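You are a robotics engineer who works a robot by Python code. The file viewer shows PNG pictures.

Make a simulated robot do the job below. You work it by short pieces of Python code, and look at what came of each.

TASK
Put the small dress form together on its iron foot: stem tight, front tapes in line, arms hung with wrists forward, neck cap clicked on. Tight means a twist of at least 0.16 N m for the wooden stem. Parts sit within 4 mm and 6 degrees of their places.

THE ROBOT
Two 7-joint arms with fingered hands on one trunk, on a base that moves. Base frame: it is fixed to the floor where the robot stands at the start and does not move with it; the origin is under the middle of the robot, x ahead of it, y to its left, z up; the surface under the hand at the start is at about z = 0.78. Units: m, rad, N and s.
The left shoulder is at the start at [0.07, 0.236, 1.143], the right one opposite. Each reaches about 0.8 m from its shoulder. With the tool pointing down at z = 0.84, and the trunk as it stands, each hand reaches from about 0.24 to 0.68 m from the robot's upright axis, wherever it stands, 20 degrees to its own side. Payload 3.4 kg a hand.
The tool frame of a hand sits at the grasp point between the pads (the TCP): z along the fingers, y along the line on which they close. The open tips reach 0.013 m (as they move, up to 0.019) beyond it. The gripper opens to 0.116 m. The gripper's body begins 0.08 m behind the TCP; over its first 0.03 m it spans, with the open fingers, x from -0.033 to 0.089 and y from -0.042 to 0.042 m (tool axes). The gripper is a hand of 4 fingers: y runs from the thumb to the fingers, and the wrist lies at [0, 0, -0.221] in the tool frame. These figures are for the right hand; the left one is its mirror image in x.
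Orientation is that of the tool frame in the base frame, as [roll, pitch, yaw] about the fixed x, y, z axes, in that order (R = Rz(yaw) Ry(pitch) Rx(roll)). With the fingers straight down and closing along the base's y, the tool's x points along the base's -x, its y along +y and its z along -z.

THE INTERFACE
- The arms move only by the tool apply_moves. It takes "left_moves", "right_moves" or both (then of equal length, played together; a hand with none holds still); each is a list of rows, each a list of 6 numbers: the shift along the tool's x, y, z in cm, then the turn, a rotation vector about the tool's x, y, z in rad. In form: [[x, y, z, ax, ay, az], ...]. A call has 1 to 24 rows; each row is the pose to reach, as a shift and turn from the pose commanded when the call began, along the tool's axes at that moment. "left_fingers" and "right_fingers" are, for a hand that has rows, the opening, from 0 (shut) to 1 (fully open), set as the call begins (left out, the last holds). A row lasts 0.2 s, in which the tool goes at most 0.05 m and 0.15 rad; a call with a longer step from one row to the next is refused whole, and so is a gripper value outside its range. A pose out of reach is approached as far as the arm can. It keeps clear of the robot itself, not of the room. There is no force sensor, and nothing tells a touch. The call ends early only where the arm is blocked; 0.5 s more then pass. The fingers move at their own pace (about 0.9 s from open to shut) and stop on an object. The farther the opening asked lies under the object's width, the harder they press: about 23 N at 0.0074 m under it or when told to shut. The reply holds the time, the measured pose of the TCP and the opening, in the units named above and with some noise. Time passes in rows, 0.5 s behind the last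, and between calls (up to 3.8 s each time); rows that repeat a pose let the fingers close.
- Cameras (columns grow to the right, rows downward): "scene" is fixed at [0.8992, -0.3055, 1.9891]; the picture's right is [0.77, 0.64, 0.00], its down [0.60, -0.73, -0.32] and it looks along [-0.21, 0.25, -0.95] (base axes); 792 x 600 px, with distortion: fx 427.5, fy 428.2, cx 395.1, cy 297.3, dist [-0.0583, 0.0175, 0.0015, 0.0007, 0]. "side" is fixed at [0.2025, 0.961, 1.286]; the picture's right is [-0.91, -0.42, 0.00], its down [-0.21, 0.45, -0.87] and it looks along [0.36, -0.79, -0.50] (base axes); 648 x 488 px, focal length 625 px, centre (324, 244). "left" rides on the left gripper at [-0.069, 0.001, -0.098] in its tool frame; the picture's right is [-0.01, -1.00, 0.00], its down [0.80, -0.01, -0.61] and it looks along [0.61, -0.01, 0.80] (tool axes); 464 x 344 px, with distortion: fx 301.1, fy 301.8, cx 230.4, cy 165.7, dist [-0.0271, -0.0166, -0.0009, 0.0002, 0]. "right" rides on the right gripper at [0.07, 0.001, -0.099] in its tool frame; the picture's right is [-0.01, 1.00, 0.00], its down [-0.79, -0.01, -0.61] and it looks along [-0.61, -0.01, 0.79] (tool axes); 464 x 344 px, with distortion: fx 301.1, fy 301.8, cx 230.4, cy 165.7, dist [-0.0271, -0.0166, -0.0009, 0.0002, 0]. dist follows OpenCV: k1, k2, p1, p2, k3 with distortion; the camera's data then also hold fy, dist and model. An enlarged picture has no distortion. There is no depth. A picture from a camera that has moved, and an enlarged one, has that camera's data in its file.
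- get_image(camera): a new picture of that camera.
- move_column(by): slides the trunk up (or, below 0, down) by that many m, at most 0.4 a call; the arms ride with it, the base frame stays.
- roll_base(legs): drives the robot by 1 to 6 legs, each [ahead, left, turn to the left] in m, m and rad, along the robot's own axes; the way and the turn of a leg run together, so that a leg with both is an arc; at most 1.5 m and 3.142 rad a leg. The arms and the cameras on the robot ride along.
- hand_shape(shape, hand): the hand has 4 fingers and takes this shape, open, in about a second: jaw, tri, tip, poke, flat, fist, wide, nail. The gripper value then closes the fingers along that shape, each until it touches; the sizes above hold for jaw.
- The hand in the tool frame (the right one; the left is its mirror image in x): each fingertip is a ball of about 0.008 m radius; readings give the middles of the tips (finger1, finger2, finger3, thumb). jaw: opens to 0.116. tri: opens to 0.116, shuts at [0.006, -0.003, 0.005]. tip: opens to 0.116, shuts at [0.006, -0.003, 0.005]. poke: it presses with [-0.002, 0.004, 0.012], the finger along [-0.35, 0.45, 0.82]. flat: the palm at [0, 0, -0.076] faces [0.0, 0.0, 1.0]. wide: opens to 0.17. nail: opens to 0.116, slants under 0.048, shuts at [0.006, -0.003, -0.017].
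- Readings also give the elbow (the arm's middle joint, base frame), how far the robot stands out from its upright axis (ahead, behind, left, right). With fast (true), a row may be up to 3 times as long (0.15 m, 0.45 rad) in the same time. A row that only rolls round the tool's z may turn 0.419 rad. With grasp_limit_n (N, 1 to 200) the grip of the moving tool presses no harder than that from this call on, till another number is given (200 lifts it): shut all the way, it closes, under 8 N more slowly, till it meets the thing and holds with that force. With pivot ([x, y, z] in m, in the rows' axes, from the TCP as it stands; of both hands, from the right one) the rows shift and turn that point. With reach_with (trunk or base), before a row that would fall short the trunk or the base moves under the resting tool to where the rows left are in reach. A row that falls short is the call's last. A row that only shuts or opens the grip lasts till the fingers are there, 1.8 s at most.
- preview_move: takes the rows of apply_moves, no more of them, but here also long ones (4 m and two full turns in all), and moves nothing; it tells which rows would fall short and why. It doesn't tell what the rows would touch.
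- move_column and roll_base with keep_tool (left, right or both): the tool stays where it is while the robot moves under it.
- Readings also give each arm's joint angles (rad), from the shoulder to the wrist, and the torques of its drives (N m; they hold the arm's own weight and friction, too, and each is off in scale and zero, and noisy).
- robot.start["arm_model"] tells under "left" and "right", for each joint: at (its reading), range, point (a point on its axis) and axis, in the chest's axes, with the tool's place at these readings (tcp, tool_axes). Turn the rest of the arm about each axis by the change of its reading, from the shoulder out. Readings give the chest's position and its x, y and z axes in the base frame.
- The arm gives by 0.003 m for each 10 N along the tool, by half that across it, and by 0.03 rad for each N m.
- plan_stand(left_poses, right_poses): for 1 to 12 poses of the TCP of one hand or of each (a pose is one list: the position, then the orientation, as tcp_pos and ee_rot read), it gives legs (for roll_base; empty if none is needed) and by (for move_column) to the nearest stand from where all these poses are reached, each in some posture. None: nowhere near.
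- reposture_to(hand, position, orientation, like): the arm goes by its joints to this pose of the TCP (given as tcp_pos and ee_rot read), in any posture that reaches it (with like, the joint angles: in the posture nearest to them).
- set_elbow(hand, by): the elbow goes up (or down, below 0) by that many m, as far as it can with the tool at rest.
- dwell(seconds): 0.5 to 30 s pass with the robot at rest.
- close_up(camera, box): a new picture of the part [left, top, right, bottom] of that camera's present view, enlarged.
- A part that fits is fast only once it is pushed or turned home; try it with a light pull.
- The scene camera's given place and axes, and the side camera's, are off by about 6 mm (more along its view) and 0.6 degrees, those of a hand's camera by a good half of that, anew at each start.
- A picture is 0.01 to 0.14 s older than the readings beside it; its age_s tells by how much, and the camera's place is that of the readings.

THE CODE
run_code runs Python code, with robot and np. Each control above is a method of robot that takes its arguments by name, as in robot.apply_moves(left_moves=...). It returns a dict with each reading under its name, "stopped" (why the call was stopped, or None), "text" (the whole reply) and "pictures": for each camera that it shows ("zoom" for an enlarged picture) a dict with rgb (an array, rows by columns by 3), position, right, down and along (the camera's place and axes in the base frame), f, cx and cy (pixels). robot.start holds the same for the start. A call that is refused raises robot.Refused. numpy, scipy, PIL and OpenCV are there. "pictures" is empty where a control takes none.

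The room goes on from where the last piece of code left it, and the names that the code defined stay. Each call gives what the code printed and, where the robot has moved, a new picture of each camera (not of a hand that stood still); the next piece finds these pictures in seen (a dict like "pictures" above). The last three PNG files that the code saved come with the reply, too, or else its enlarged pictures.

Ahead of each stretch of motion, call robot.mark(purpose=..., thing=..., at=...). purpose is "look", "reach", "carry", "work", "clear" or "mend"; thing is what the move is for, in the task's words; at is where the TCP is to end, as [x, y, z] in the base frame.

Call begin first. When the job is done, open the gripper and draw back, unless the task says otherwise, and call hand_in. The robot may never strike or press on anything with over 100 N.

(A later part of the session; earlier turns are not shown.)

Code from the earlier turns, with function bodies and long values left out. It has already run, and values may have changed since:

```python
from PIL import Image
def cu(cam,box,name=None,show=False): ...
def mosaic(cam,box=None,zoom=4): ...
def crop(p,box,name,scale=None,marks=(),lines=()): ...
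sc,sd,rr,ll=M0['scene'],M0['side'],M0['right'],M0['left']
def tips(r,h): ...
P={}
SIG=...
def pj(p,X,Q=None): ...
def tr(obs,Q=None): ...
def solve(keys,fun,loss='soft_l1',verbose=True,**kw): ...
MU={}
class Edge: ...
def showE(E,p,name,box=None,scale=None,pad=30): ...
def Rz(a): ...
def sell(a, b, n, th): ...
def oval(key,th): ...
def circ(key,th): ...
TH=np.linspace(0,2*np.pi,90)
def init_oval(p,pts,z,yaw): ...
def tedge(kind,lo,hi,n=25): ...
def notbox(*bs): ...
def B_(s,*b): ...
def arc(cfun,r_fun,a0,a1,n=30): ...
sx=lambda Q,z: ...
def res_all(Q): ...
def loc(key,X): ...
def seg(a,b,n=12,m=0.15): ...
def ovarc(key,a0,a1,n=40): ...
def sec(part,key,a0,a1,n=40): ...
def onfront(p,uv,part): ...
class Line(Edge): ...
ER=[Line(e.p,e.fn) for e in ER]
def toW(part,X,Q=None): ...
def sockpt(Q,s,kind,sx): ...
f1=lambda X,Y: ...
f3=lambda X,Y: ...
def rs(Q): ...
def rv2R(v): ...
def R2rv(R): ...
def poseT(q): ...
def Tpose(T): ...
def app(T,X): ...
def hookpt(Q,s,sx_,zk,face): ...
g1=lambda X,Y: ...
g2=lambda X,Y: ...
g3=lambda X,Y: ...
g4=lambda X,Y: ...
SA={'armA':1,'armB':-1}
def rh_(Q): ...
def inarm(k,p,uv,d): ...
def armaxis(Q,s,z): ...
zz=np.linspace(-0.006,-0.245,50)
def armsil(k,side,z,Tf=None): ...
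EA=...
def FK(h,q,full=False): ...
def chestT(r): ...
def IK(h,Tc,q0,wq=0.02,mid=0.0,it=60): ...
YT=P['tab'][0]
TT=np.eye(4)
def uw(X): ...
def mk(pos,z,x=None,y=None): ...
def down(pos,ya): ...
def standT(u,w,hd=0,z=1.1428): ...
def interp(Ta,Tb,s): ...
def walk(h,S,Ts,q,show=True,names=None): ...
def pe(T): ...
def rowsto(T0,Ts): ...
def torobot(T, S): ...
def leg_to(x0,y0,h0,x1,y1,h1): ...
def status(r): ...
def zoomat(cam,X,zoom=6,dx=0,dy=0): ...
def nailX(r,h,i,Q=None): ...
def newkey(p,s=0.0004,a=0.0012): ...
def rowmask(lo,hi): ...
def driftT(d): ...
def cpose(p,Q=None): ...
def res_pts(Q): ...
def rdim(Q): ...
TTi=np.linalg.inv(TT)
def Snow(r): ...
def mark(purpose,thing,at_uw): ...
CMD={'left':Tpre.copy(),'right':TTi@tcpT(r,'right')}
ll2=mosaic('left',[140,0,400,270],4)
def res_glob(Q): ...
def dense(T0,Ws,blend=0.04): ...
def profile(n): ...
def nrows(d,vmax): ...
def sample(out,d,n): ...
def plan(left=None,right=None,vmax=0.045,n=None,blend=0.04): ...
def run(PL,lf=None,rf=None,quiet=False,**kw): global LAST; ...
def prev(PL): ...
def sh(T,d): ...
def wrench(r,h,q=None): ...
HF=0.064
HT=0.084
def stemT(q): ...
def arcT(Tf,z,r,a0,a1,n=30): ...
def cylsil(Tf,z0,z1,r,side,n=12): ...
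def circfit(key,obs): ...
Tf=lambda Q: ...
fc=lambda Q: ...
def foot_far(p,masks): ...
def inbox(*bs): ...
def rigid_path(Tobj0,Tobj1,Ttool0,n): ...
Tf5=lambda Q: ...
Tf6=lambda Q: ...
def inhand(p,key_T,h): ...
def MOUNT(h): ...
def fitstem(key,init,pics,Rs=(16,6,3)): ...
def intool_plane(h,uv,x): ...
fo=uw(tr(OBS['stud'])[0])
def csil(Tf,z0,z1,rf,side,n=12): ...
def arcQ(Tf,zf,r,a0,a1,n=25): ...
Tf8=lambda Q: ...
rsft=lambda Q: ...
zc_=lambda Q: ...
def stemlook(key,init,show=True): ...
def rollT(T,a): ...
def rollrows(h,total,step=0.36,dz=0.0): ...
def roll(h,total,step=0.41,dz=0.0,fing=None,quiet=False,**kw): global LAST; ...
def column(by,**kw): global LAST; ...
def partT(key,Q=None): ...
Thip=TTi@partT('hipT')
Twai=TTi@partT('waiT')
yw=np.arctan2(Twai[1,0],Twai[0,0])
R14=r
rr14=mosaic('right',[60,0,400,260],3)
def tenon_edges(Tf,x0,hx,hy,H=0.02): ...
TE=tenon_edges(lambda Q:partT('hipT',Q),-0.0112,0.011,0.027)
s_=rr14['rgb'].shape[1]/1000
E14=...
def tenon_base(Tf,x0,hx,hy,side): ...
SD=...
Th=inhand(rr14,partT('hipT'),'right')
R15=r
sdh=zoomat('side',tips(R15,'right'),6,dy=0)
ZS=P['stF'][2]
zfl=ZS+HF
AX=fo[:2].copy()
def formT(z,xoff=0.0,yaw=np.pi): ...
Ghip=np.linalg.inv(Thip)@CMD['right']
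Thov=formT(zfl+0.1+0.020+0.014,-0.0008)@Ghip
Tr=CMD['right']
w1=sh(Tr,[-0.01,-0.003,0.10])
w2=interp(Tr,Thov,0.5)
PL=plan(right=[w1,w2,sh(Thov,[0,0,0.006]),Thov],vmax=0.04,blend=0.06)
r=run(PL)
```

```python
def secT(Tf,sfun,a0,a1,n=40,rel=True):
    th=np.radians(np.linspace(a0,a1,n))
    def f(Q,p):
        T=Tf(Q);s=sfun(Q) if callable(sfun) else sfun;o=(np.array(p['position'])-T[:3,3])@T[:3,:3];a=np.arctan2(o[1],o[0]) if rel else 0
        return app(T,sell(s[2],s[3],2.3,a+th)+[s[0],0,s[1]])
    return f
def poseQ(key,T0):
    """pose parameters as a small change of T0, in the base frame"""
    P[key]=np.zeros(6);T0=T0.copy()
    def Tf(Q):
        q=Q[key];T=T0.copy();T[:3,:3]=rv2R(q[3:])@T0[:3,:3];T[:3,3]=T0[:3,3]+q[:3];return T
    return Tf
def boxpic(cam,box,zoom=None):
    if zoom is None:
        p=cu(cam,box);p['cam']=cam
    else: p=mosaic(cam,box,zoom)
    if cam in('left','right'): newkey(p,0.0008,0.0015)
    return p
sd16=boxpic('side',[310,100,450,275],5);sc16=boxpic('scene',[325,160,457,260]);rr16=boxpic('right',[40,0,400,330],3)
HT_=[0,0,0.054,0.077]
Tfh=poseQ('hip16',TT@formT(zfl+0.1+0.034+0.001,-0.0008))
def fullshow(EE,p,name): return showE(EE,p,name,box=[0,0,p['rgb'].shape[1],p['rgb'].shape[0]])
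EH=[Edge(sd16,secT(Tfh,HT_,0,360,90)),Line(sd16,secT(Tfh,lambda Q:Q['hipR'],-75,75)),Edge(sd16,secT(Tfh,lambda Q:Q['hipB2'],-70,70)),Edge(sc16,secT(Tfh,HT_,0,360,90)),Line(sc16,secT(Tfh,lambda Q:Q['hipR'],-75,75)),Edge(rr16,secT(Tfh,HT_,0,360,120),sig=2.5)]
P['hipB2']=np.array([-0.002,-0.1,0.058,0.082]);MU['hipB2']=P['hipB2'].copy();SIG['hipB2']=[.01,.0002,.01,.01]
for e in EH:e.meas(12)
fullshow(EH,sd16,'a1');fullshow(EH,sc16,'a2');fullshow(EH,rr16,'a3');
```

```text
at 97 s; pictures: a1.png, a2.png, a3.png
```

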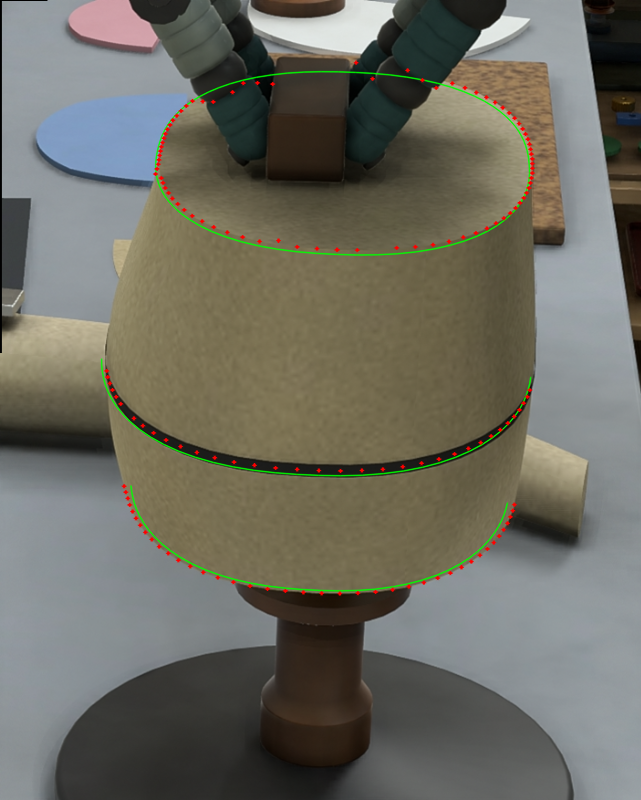

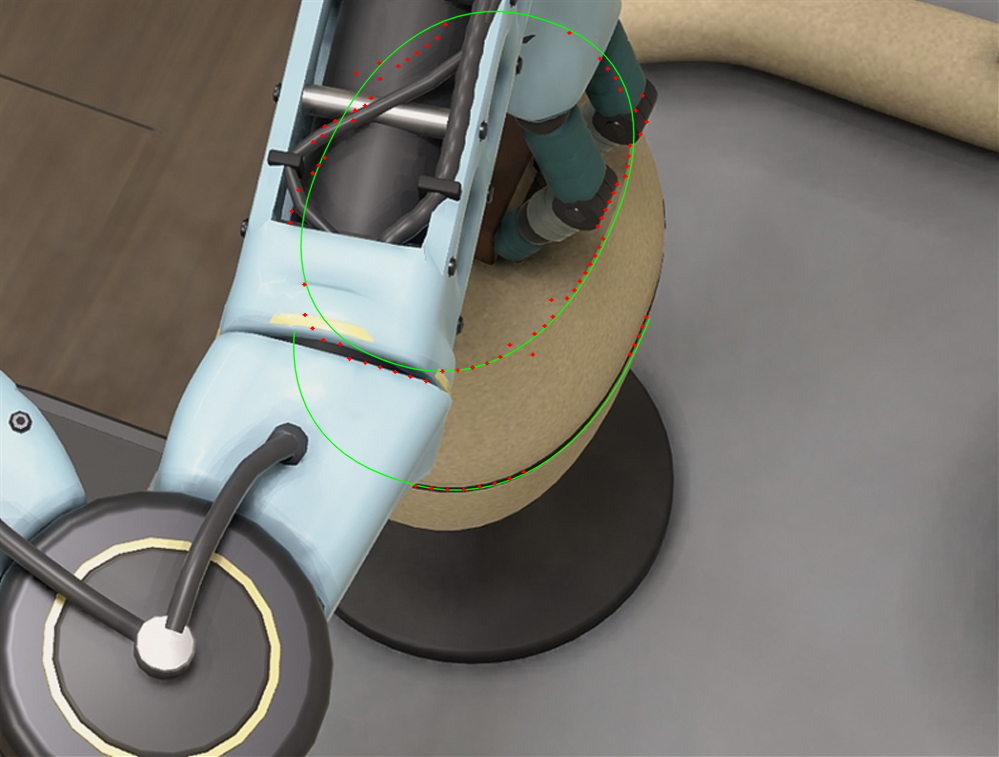

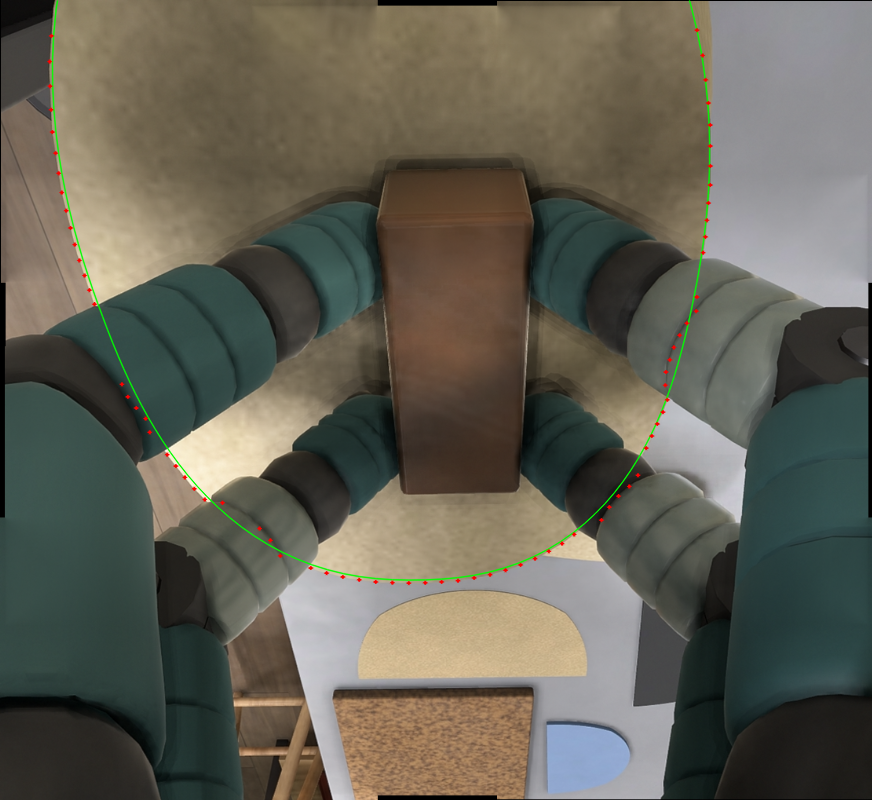

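```python
def dispmask(p,disp_w,*bs,inside=True):
    s=p['rgb'].shape[1]/disp_w;b=[B_(s,*x) for x in bs];return inbox(*b) if inside else notbox(*b)
EH[0].mask=dispmask(sd16,641,(185,0,470,108),inside=False)
EH[3].mask=dispmask(sc16,1000,(565,232,640,300),(455,335,515,380));EH[3].k=dict(minc=1.0)
EH[4].mask=dispmask(sc16,1000,(420,300,680,500))
EH[5].mask=dispmask(rr16,872,(30,0,110,295),(165,455,205,497),(320,535,570,600),(690,20,730,250),(640,400,680,445))
EH+=[Edge(sc16,secT(Tfh,lambda Q:Q['hipB2'],-10,45,20),mask=dispmask(sc16,1000,(400,480,600,560)))]
MU['hipR']=P['hipR'].copy();SIG['hipR']=[.001,.0002,.001,.0002]
EHold=ER[:3]
for R in(10,5,3):
    for e in EH+EHold:e.meas(R)
    SD=solve(['hip16','hipB2','hipR',rr16['key']],lambda Q:[e.res(Q) for e in EH+EHold])
def rel(T,Tt,name=''):
    """offset of fitted pose T (base frame) from target Tt (table frame)"""
    T=TTi@T;d=T[:3,3]-Tt[:3,3];a=R2rv(T[:3,:3]@Tt[:3,:3].T);print(name,'offset mm',np.round(1000*d,2),'rot',np.round(a,4));return d,a
Ttar=formT(zfl+0.1,-0.0008);rel(Tfh(P),Ttar,'hip top');print(SD['hip16'],P['hipB2'],SD['hipB2'],P['hipR'],P[rr16['key']])
print('hole rel. peg',np.round(1000*(app(TTi@Tfh(P),[0.0008,0,-0.1])-np.r_[AX,zfl]),2))
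print([ (int(e.ok.sum()),round(float(np.sqrt(np.mean((e.res(P)*e.sig)**2))),2)) for e in EH if e.ok.any()])
fullshow(EH,sd16,'a1');
```

```text
rms 0.37 n 327
rms 0.25 n 344
rms 0.19 n 346
hip top offset mm [-0.88 -0.85 35.76] rot [ 0.0043  0.0038 -0.004 ]
[0.0001 0.0002 0.0001 0.0015 0.002  0.0032] [-0.0029 -0.1     0.06    0.0861] [0.0002 0.0002 0.0001 0.0004] [-0.0049 -0.0601  0.0642  0.0893] [-0.0007  0.0002  0.0004  0.0002  0.0005 -0.    ]
hole rel. peg [-1.26 -0.41 35.77]
[(68, 0.36), (36, 0.12), (40, 0.45), (12, 0.36), (17, 0.13), (50, 0.3), (13, 0.09)]
at 97 s; pictures: a1.png
```

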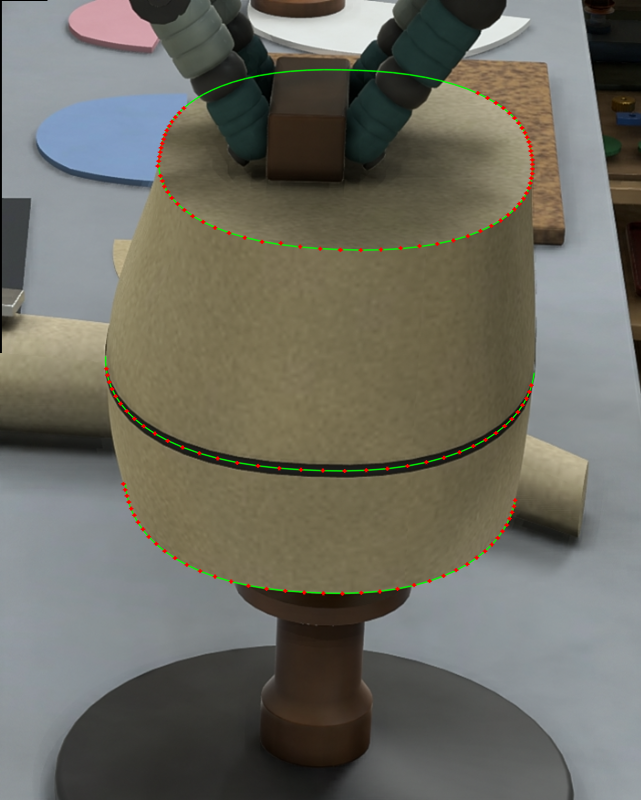

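```python
def corr(h,Tobj_now,Tobj_goal):
    """tool command that takes the held thing from its measured pose to the goal (table frame)"""
    return Tobj_goal@np.linalg.inv(Tobj_now)@CMD[h]
Tnow=TTi@Tfh(P)
T1=corr('right',Tnow,sh(Ttar,[0,0,0.026]));T2=sh(T1,[0,0,-0.0105])
PL={'right':[interp(CMD['right'],T1,0.55),T1,interp(T1,T2,0.55),interp(T1,T2,0.85),T2]}
r=run(PL);R17=r
def fitpart(key,Tguess,pics,Rs=(10,5,3),extra=(),pri=(.003,.003,.003,.02,.02,.02)):
    """pics: list of (pic, [(cls, section, a0, a1, mask)])"""
    Tf=poseQ(key,TT@Tguess);SIG[key]=list(pri);EE=[]
    for p,L in pics:
        for cls,s,a0,a1,m in L: EE.append(cls(p,secT(Tf,s,a0,a1,int(max(20,abs(a1-a0)/4))),mask=m,sig=2.5 if p['cam'] in('left','right') else 1.5))
    EE+=[f(Tf) for f in extra]
    for R in Rs:
        for e in EE:e.meas(R)
        SD=solve([key]+[p['key'] for p,L in pics if 'key' in p],lambda Q:[e.res(Q) for e in EE],verbose=(R==Rs[-1]))
    print('sd',SD[key],[ (int(e.ok.sum()),round(float(np.sqrt(np.mean((e.res(P)*e.sig)**2))),2)) for e in EE if e.ok.any()])
    return Tf,EE
def hiplook(key,dz):
    sdx=boxpic('side',[310,100,450,275],5);scx=boxpic('scene',[325,160,457,260])
    Tf,EE=fitpart(key,sh(Ttar,[0,0,dz]),[(sdx,[(Edge,HT_,-105,105,None),(Line,P['hipR'],-75,75,None),(Edge,P['hipB2'],-70,70,None)]),(scx,[(Line,P['hipR'],-5,75,None),(Edge,P['hipB2'],-5,45,None)])],Rs=(16,6,3))
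    rel(Tf(P),Ttar,key);fullshow(EE,sdx,'a1');fullshow(EE,scx,'a2');return Tf
Tf17=hiplook('hip17',0.0165)
```

```text
NOTE ["right joints allow a turn about the tool's z of: [1.396, -4.712]"]
left uwz [0.745  0.335  0.9837] z [ 0.005 -0.001 -1.   ] y [0.941 0.339 0.005] w 0.0634 q [1.442, 0.826, -1.581, 1.419, 1.497, -1.447, 0.944] tq [12.58, 0.67, 6.17, 0.34, -0.01, -0.05, -0.04]
right uwz [0.5046 0.0481 0.9939] z [ 0.005 -0.005 -1.   ] y [1.    0.007 0.005] w 0.0189 q [1.246, 0.403, -1.499, 2.162, 1.285, -1.693, 1.728] tq [9.88, -0.91, 5.59, 2.32, 0.07, 0.13, -0.01]
t 98.7 stopped None chest [0.206 0.062 1.271] hd 0.0001
right meas-cmd mm [-1.7 -0.2  0.9] rot [-0.0007 -0.0008  0.0032]
rms 0.29 n 153
sd [0.0001 0.0002 0.0002 0.0022 0.0014 0.0039] [(51, 0.62), (30, 0.15), (34, 0.46), (12, 0.15), (20, 0.16)]
hip17 offset mm [-0.34  0.6  14.85] rot [-0.0034 -0.0015  0.0055]
at 99 s; pictures: scene, right, side, a1.png, a2.png
```

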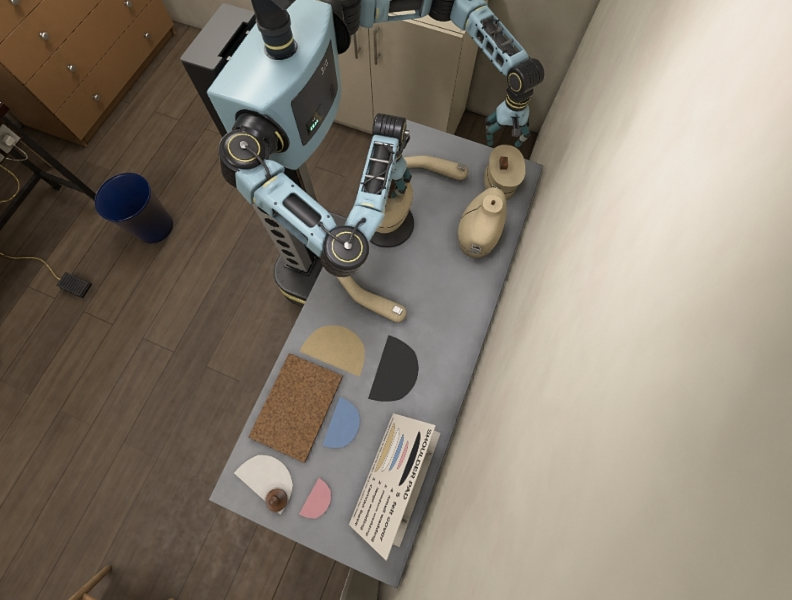

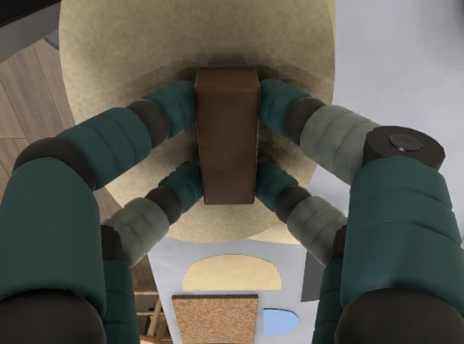

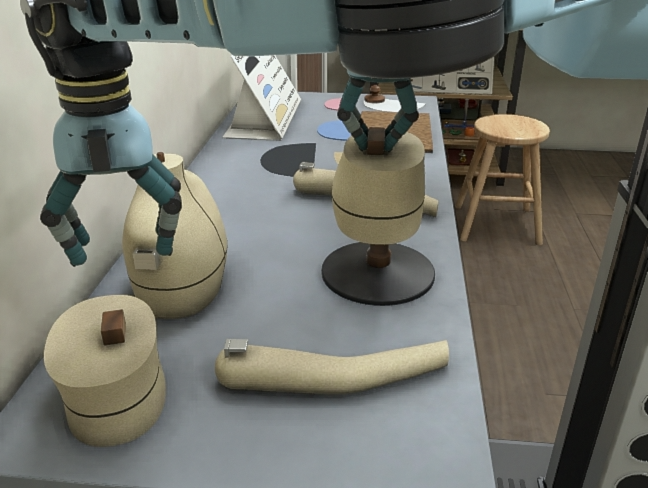

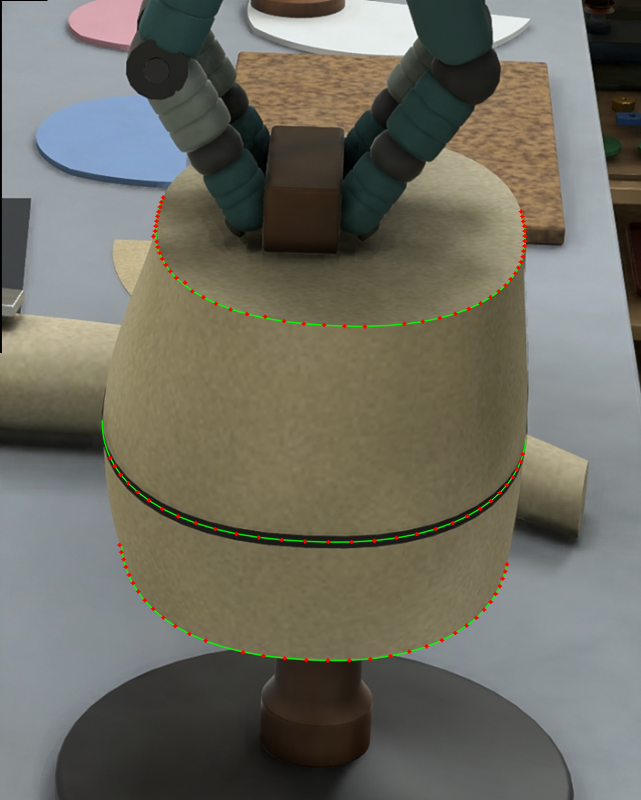

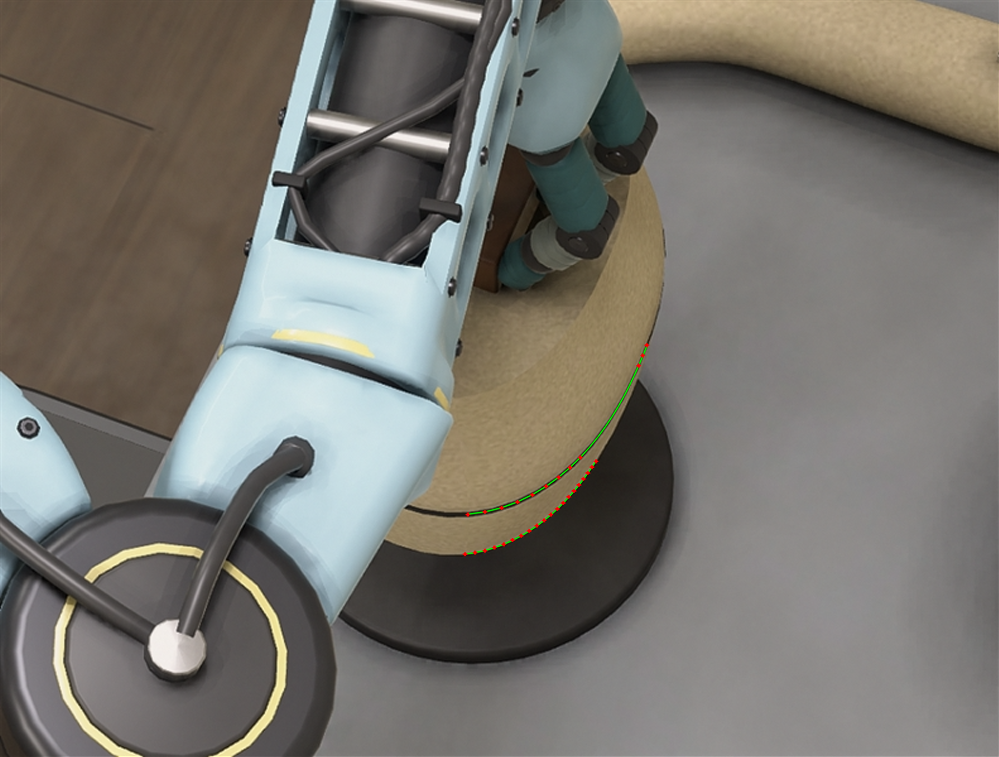

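```python
Tr=CMD['right']
r=run({'right':[sh(Tr,np.array([0.0002,-0.0003,-0.0168])*s) for s in profile(4)]});R18=r
Tf18=hiplook('hip18',0.0)
```

```text
NOTE ["right joints allow a turn about the tool's z of: [1.396, -4.712]"]
left uwz [0.7449 0.3349 0.9838] z [ 0.005 -0.001 -1.   ] y [0.941 0.339 0.005] w 0.0634 q [1.442, 0.824, -1.581, 1.419, 1.497, -1.447, 0.942] tq [12.36, 0.14, 6.33, 0.04, -0.02, -0.04, -0.07]
right uwz [0.504  0.0471 0.9794] z [ 0.005 -0.006 -1.   ] y [1.    0.004 0.005] w 0.0189 q [1.222, 0.41, -1.529, 2.152, 1.244, -1.669, 1.716] tq [9.53, -0.77, 4.95, 2.32, 0.21, 0.08, -0.02]
t 99.9 stopped None chest [0.206 0.062 1.271] hd 0.0001
right meas-cmd mm [-2.6 -0.9  3.2] rot [-0.0017 -0.0008  0.0002]
rms 0.42 n 153
sd [0.0001 0.0002 0.0002 0.0021 0.0014 0.004 ] [(50, 0.69), (31, 0.15), (35, 0.48), (11, 1.58), (20, 0.13)]
hip18 offset mm [-0.38  0.02 -0.09] rot [-0.0004 -0.0017  0.0046]
at 100 s; pictures: scene, right, side, a1.png, a2.png
```

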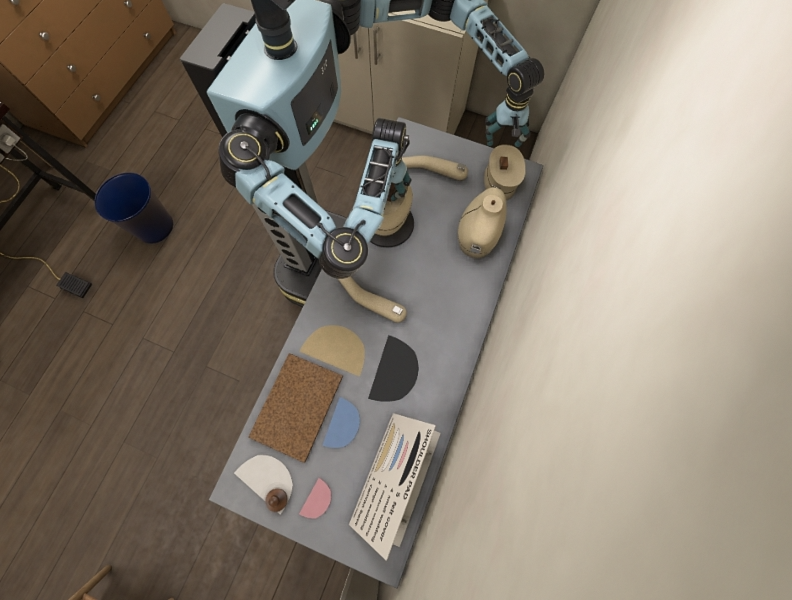

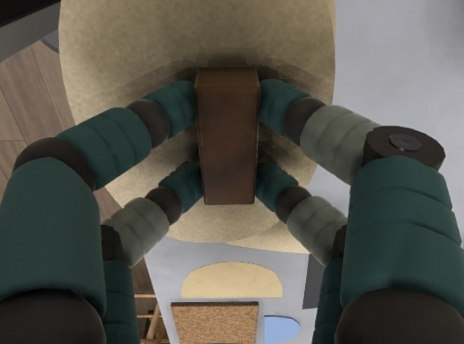

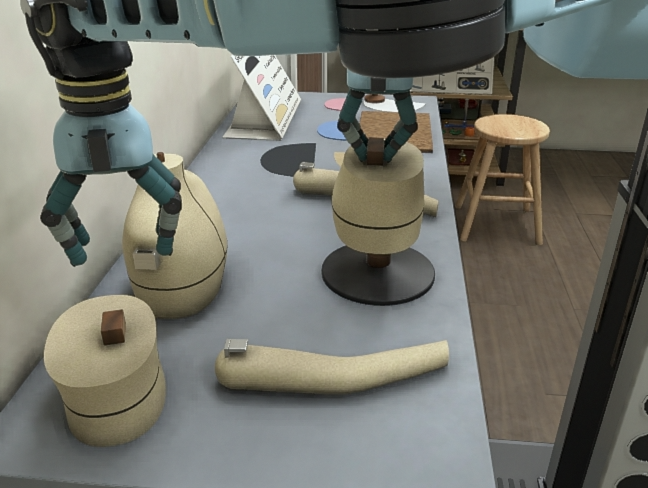

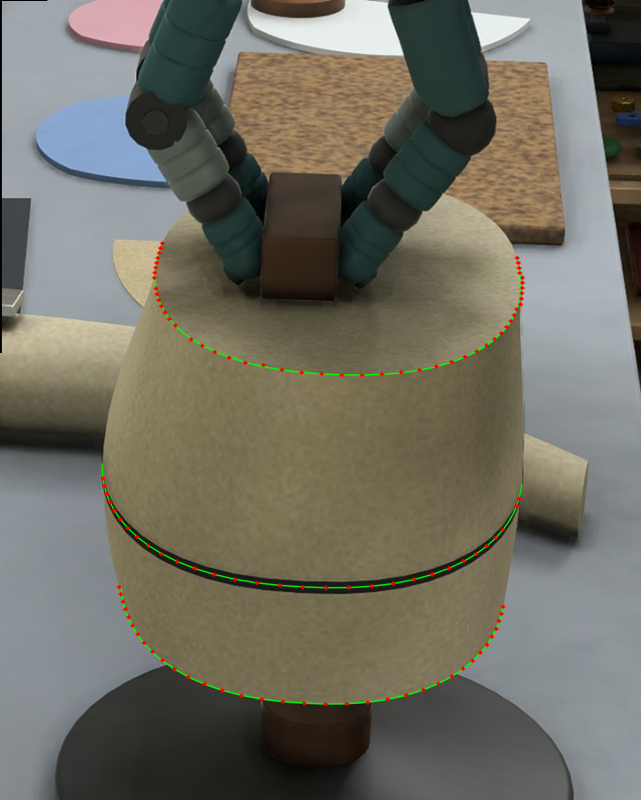

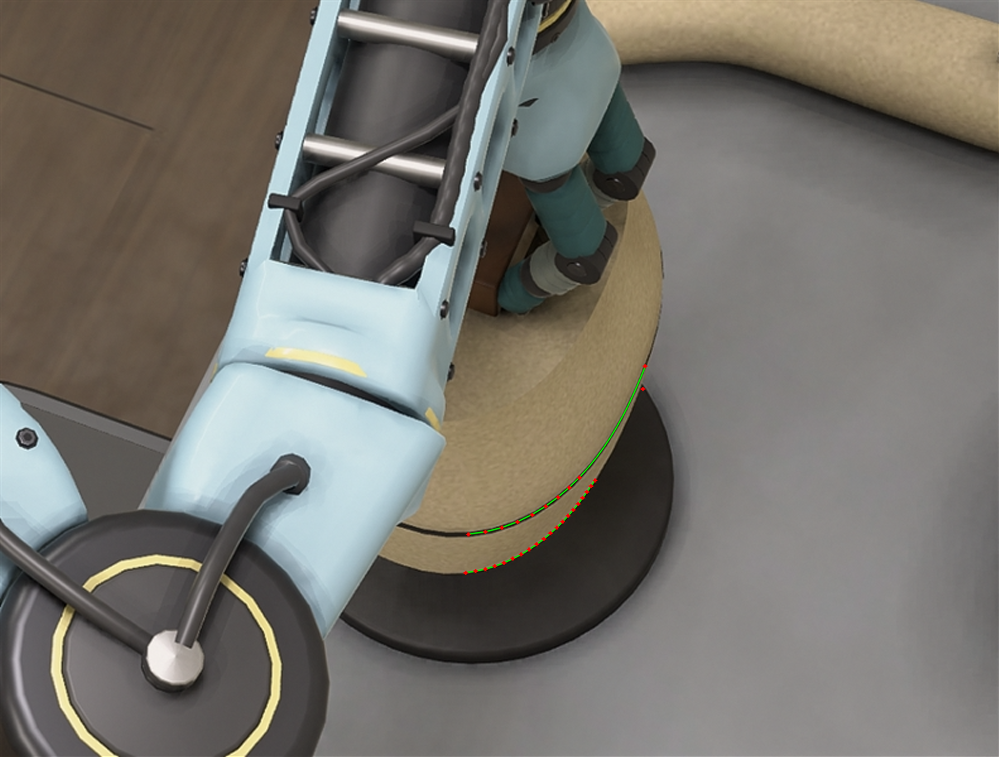

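```python
mark("clear","hip part",CMD['right'][:3,3]+[0,0,0.04])
r=run({'right':[CMD['right']]},rf=0.55,quiet=True);print(r['right_width']);assert r['right_width']>0.05
mark("reach","waist part",Twai[:3,3]+[0,0,-0.02])
r=robot.hand_shape(shape="wide",hand="left");LAST=r;status(r);print(r['left_fingertips'])
p=boxpic('side',[0,90,240,290]);crop(p,[0,0,648,488],'a1',1.5,marks=[pj(p,tips(r,'left'))]);
```

```text
NOTE ["right joints allow a turn about the tool's z of: [1.396, -4.712]"]
0.0635
left uwz [0.7449 0.335  0.9838] z [ 0.005 -0.001 -1.   ] y [0.941 0.339 0.005] w 0.1691 q [1.442, 0.824, -1.58, 1.419, 1.497, -1.447, 0.942] tq [12.47, 0.67, 6.18, 0.27, 0.0, -0.05, -0.04]
right uwz [0.5045 0.0479 0.9785] z [ 0.004 -0.006 -1.   ] y [1.    0.004 0.004] w 0.0635 q [1.22, 0.408, -1.531, 2.149, 1.241, -1.667, 1.716] tq [9.78, -0.48, 5.2, 2.51, 0.07, 0.07, -0.01]
t 102.2 stopped None chest [0.206 0.063 1.271] hd 0.0001
[[-0.0193, 0.0931, -0.0121], [0.0188, 0.0908, -0.0113], [0.0191, -0.0929, -0.012], [-0.0192, -0.094, -0.0129]]
at 102 s; pictures: scene, right, left, side, a1.png
```

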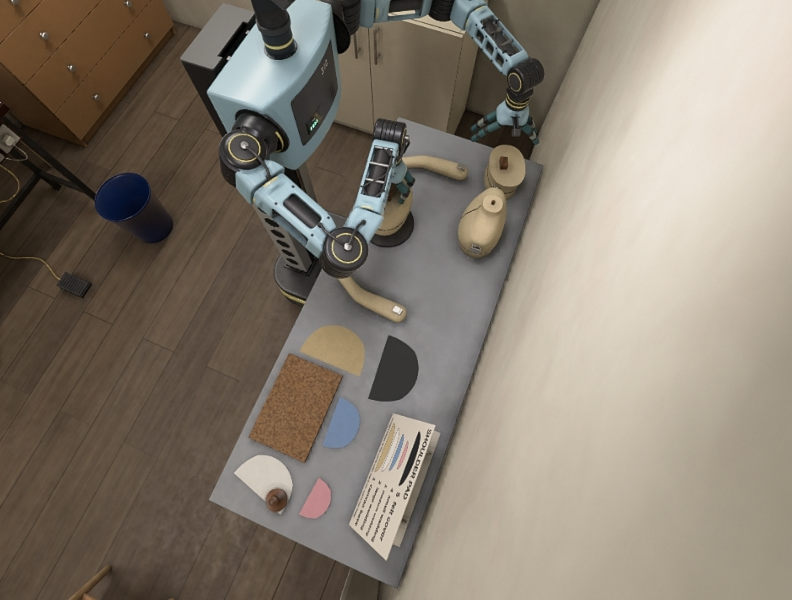

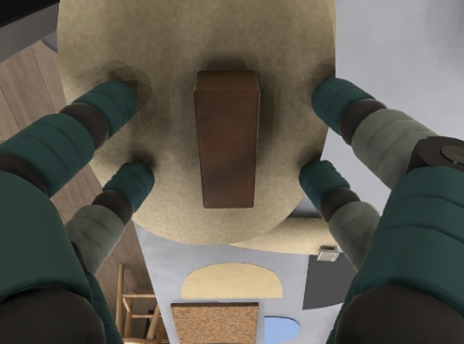

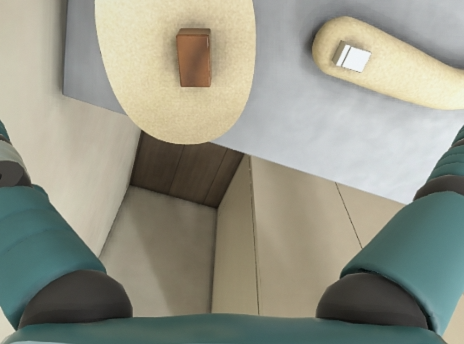

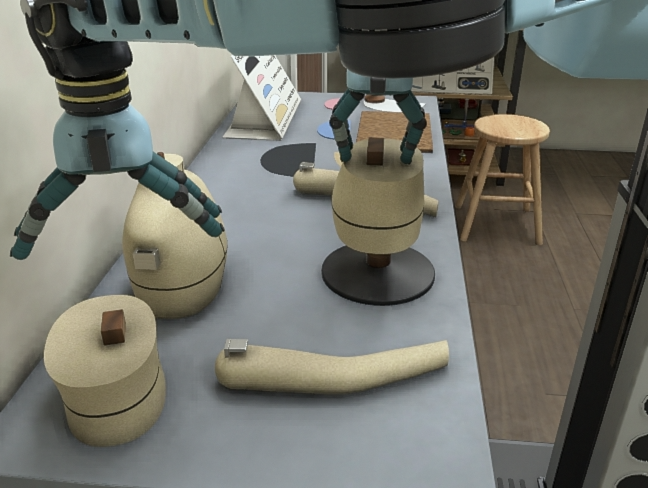

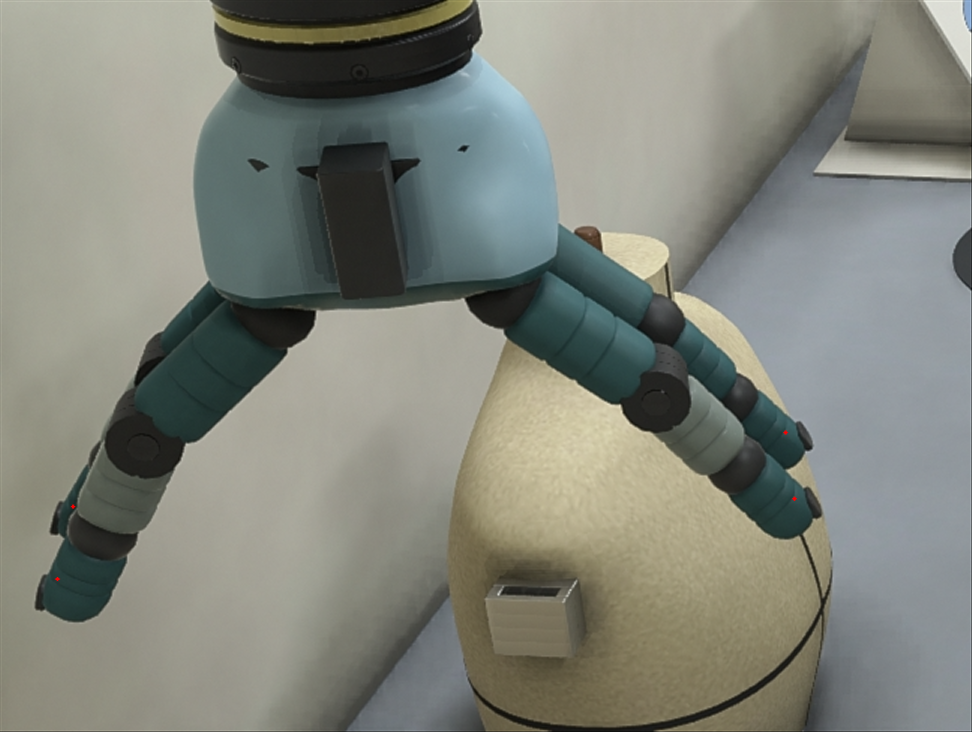

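```python
P['armk']=np.array([1.,0.])
for e in EA:
    e.sig=1.5
EA2=[e for i,e in enumerate(EA) if e.p is sc or e.p is rr or (e.p is sd and np.mean(pj(sd,e.fn(P,sd))[:,1])<np.mean(pj(sd,EA[i^1].fn(P,sd))[:,1]))]
EA2+=[Edge(ll2,armsil('armA',s_,zz),sg=0.8,sig=2.5,mask=dispmask(ll2,768,(690,100,768,260),(450,725,600,800),inside=False)) for s_ in(1,-1)]
for R in(12,6,3):
    for e in EA2:e.meas(R)
    SD=solve(['hook','armA','armB','armx','armr','army'],lambda Q:rh_(Q)+[e.res(Q) for e in EA2],verbose=R==3)
for k in SD: print(k,P[k],SD[k])
print([ (int(e.ok.sum()),round(float(np.sqrt(np.mean((e.res(P)*e.sig)**2))),2)) for e in EA2])
for k in SA: print(Rz(YT).T@rv2R(P[k][3:]), uw(app(poseT(P[k]),armaxis(P,SA[k],np.array([-0.003,-0.098,-0.25]))[0])))
def armgrasp(k,z,role,h,camup):
    """tool pose in the arm's frame; role 'inner' comes from the hook side; camup: camera toward the shoulder"""
    C,t,r=armaxis(P,SA[k],np.array([z-0.019,z+0.019]));c=C.mean(0);t=C[1]-C[0];t/=np.linalg.norm(t)
    zt=np.array([0,SA[k],0.])*(1 if role=='inner' else -1);cam=t if camup else -t
    return mk(c,zt,x=cam if h=='right' else -cam)
GB=armgrasp('armB',-0.098,'inner','right',False);TB=TTi@poseT(P['armB'])@GB;print(TB)
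TparkR=sh(TB,[0,0,0.085])
Tgw=down(Twai[:3,3]+[0,0,-0.008],yw)
PL=plan(left=[sh(Tgw,[0,0,0.04])],right=[sh(CMD['right'],[0,0,0.05]),sh(interp(CMD['right'],TparkR,0.75),[0,-0.01,0.115]),TparkR]);print(len(PL['left']));prev(PL)
print(np.round([T[:3,3] for T in PL['right']],3).tolist())
```

```text
rms 0.55 n 517
hook [0.0088 0.0022 0.0196 0.0048] [0.0001 0.0001 0.0002 0.0002]
armA [ 0.5288  0.4917  0.8324 -1.3645  0.8933 -0.9102] [0.0002 0.0001 0.0002 0.0063 0.0071 0.0064]
armB [ 0.6819 -0.0158  0.8325  1.1195  1.3178  1.3454] [0.0002 0.0001 0.0002 0.0072 0.007  0.0072]
armx [ 0.0002 -0.0021 -0.0052 -0.0078 -0.0083 -0.0053  0.0076  0.0212  0.037 ] [0.0003 0.0003 0.0004 0.0005 0.0006 0.0007 0.0008 0.001  0.0012]
armr [0.0261 0.0252 0.0242 0.0223 0.0214 0.0197 0.0182 0.0166 0.0141] [0.0002 0.0001 0.0001 0.0001 0.0001 0.0001 0.0001 0.0001 0.0002]
army [ 0.0309 -0.0175] [0.0002 0.0065]
[(44, 0.55), (50, 0.58), (50, 0.59), (50, 0.35), (43, 0.92), (34, 1.34), (47, 0.47), (46, 1.16), (50, 1.16), (23, 2.42)]
[[ 0.0936  0.0146  0.9955]
 [-0.9956 -0.0015  0.0936]
 [ 0.0028 -0.9999  0.0144]] [[0.6525 0.3032 0.8014]
 [0.5573 0.3018 0.7984]
 [0.4102 0.2435 0.7936]]
[[ 0.1454 -0.0159  0.9892]
 [ 0.9894 -0.0044 -0.1455]
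 [ 0.0066  0.9999  0.0151]] [[ 0.6411 -0.2255  0.8015]
 [ 0.546  -0.2192  0.7983]
 [ 0.4021 -0.1532  0.7937]]
[[-0.9965  0.0823  0.0159  0.546 ]
 [ 0.0823  0.9966  0.0044 -0.219 ]
 [-0.0155  0.0057 -0.9999  0.7983]
 [ 0.      0.      0.      1.    ]]
15
every row is in reach
left fingertips at the last pose, as now bent (base frame): [[0.726, 0.609, 0.907], [0.701, 0.638, 0.906], [0.556, 0.525, 0.907], [0.578, 0.494, 0.908]]
right fingertips at the last pose, as now bent (base frame): [[0.558, -0.006, 0.879], [0.595, 0.003, 0.88], [0.614, -0.075, 0.879], [0.577, -0.083, 0.88]]
[[0.507, 0.048, 0.992], [0.508, 0.041, 1.024], [0.511, 0.017, 1.026], [0.514, -0.008, 1.025], [0.518, -0.032, 1.024], [0.521, -0.056, 1.024], [0.525, -0.081, 1.023], [0.528, -0.105, 1.023], [0.532, -0.129, 1.022], [0.535, -0.153, 1.018], [0.538, -0.175, 0.991], [0.541, -0.191, 0.951], [0.544, -0.206, 0.914], [0.545, -0.216, 0.892], [0.546, -0.219, 0.883]]
at 102 s; pictures: scene, side
```

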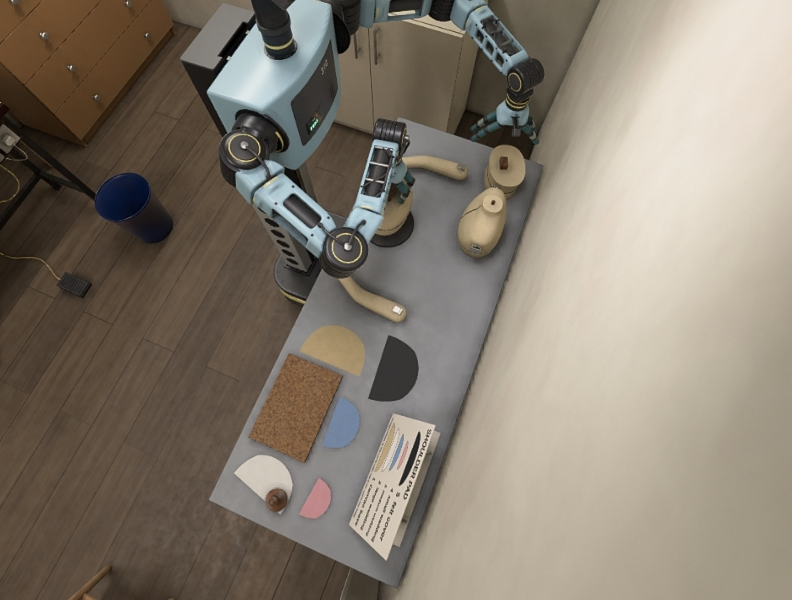

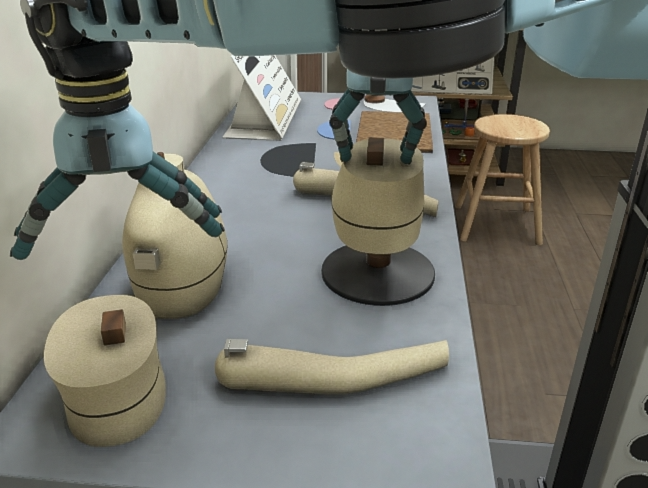

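```python
r=run(PL,lf=0.80,rf=0.68);R19=r;print(r['left_fingertips'])
p=boxpic('side',[0,200,240,440]);crop(p,[0,0,648,488],'a1',1.5,marks=[pj(p,tips(r,'left'))]);
ll19=boxpic('left',[40,0,430,260],3)
WT_=[0,0,0.057,0.079]
E19=[Edge(ll19,oval('waiT',TH),sig=2)]
for e in E19:e.meas(14)
fullshow(E19,ll19,'a2');
```

```text
NOTE ["left joints allow a turn about the tool's z of: [3.665, -2.269]", "right joints allow a turn about the tool's z of: [3.491, -2.443]"]
left uwz [0.7845 0.3392 0.8944] z [ 0.    -0.003 -1.   ] y [ 0.941  0.339 -0.001] w 0.1338 q [1.283, 0.604, -1.583, 1.002, 1.464, -1.292, 0.757] tq [13.87, 1.15, 4.96, 0.28, 0.0, -0.05, -0.03]
right uwz [ 0.544  -0.2208  0.8869] z [ 0.013  0.004 -1.   ] y [0.084 0.996 0.006] w 0.0783 q [1.011, 1.337, -1.562, 2.194, 1.122, -1.21, -0.546] tq [6.93, 3.42, 4.79, 2.37, 0.12, -0.05, 0.04]
t 106.4 stopped None chest [0.205 0.061 1.272] hd 0.0001
left meas-cmd mm [ 0.2 -1.7 -0.7] rot [-0.003  -0.0005 -0.001 ]
right meas-cmd mm [-2.1 -1.7  3.6] rot [ 0.0001  0.0025 -0.0019]
[[-0.0195, 0.0765, -0.0013], [0.0192, 0.0766, -0.0011], [0.0188, -0.0756, -0.0009], [-0.0191, -0.076, -0.0007]]
at 106 s; pictures: scene, right, left, side, a1.png, a2.png
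```

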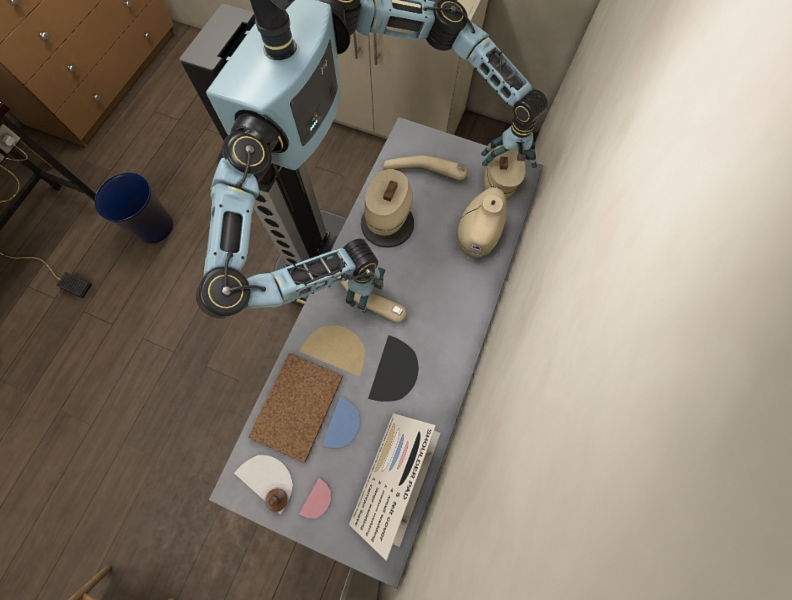

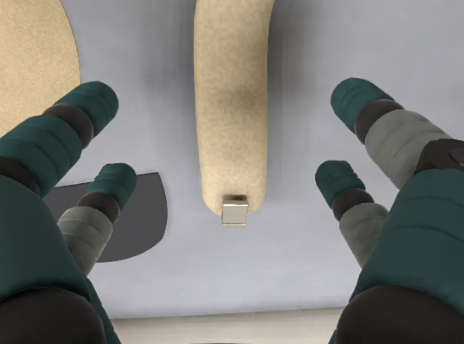

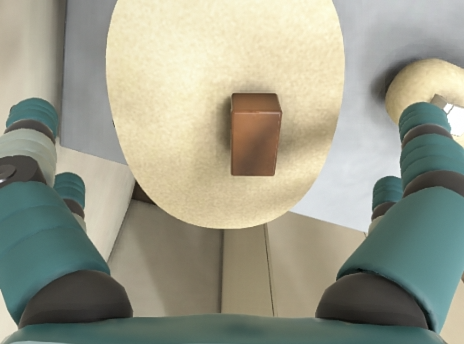

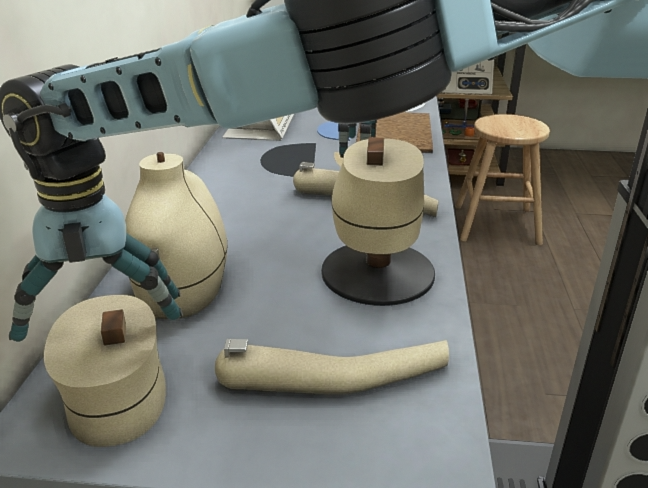

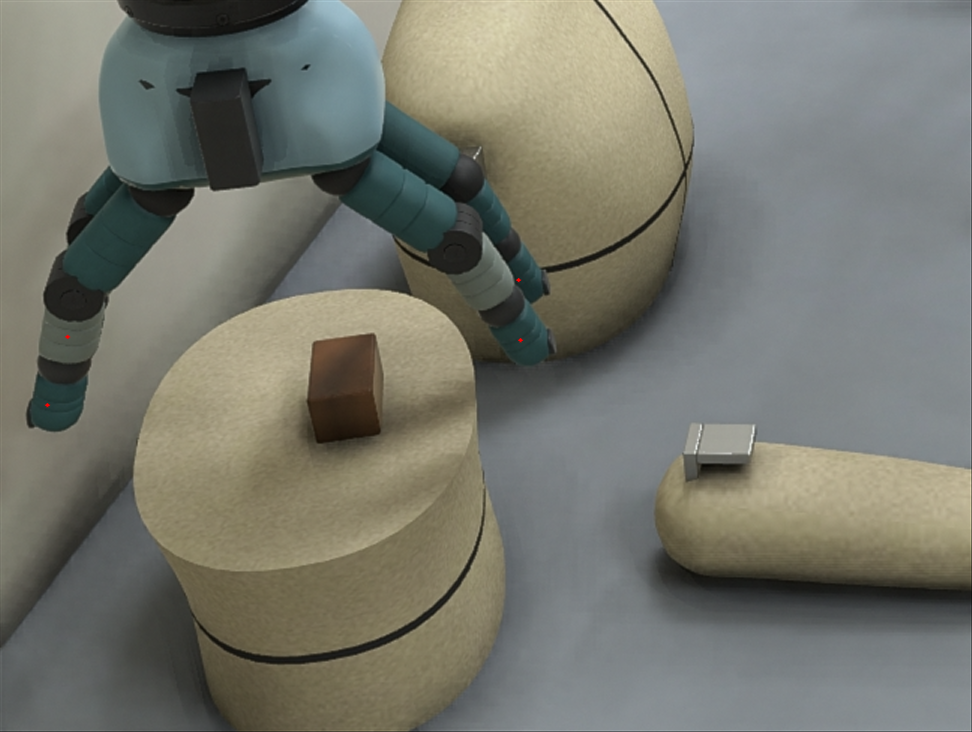

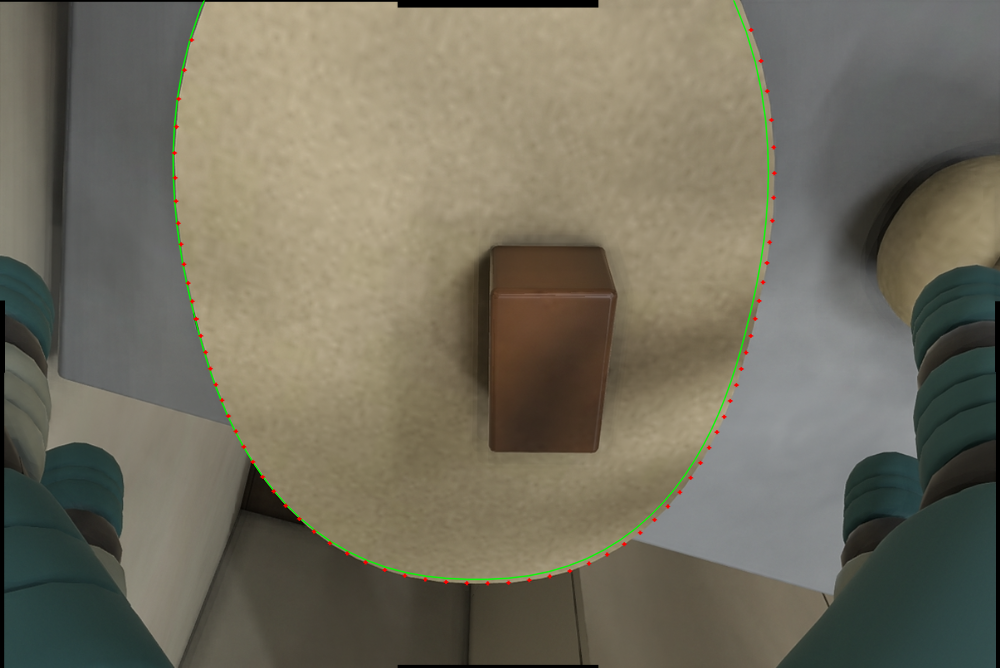

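```python
Tl=CMD['left'];d=Tl[:3,1]*0.0018+Tl[:3,0]*0.0+np.array([0,0.001,-0.0365])
r=run({'left':[sh(Tl,d*s) for s in profile(3)]},quiet=True)
r=run({'left':[CMD['left']]},lf=0.55,grasp_limit_n=200);R20=r;print(r['left_fingertips'])
p=boxpic('side',[0,240,240,440]);crop(p,[0,0,648,488],'a1',1.5,marks=[pj(p,tips(r,'left'))],lines=[pj(p,oval('waiT',TH)(P,p))]);
```

```text
NOTE ["left joints allow a turn about the tool's z of: [3.665, -2.269]"]
NOTE ["left joints allow a turn about the tool's z of: [3.665, -2.269]"]
left uwz [0.7861 0.342  0.8585] z [ 0.001  0.    -1.   ] y [0.94  0.341 0.001] w 0.1063 q [1.22, 0.524, -1.599, 0.846, 1.473, -1.215, 0.689] tq [13.96, 0.81, 4.33, -0.17, -0.08, 0.18, -0.06]
right uwz [ 0.5442 -0.2207  0.8868] z [ 0.017  0.006 -1.   ] y [0.083 0.997 0.008] w 0.0783 q [1.004, 1.328, -1.567, 2.183, 1.115, -1.201, -0.545] tq [6.04, 3.48, 4.47, 2.49, -0.03, 0.03, 0.04]
t 109.6 stopped None chest [0.205 0.061 1.277] hd 0.0001
left meas-cmd mm [ 0.1 -0.5 -0.1] rot [ 0.0002 -0.0006  0.001 ]
[[-0.0188, 0.0622, 0.0032], [0.019, 0.0622, 0.0041], [0.0194, -0.0614, 0.0052], [-0.0184, -0.0604, 0.0051]]
at 110 s; pictures: scene, left, side, a1.png
```

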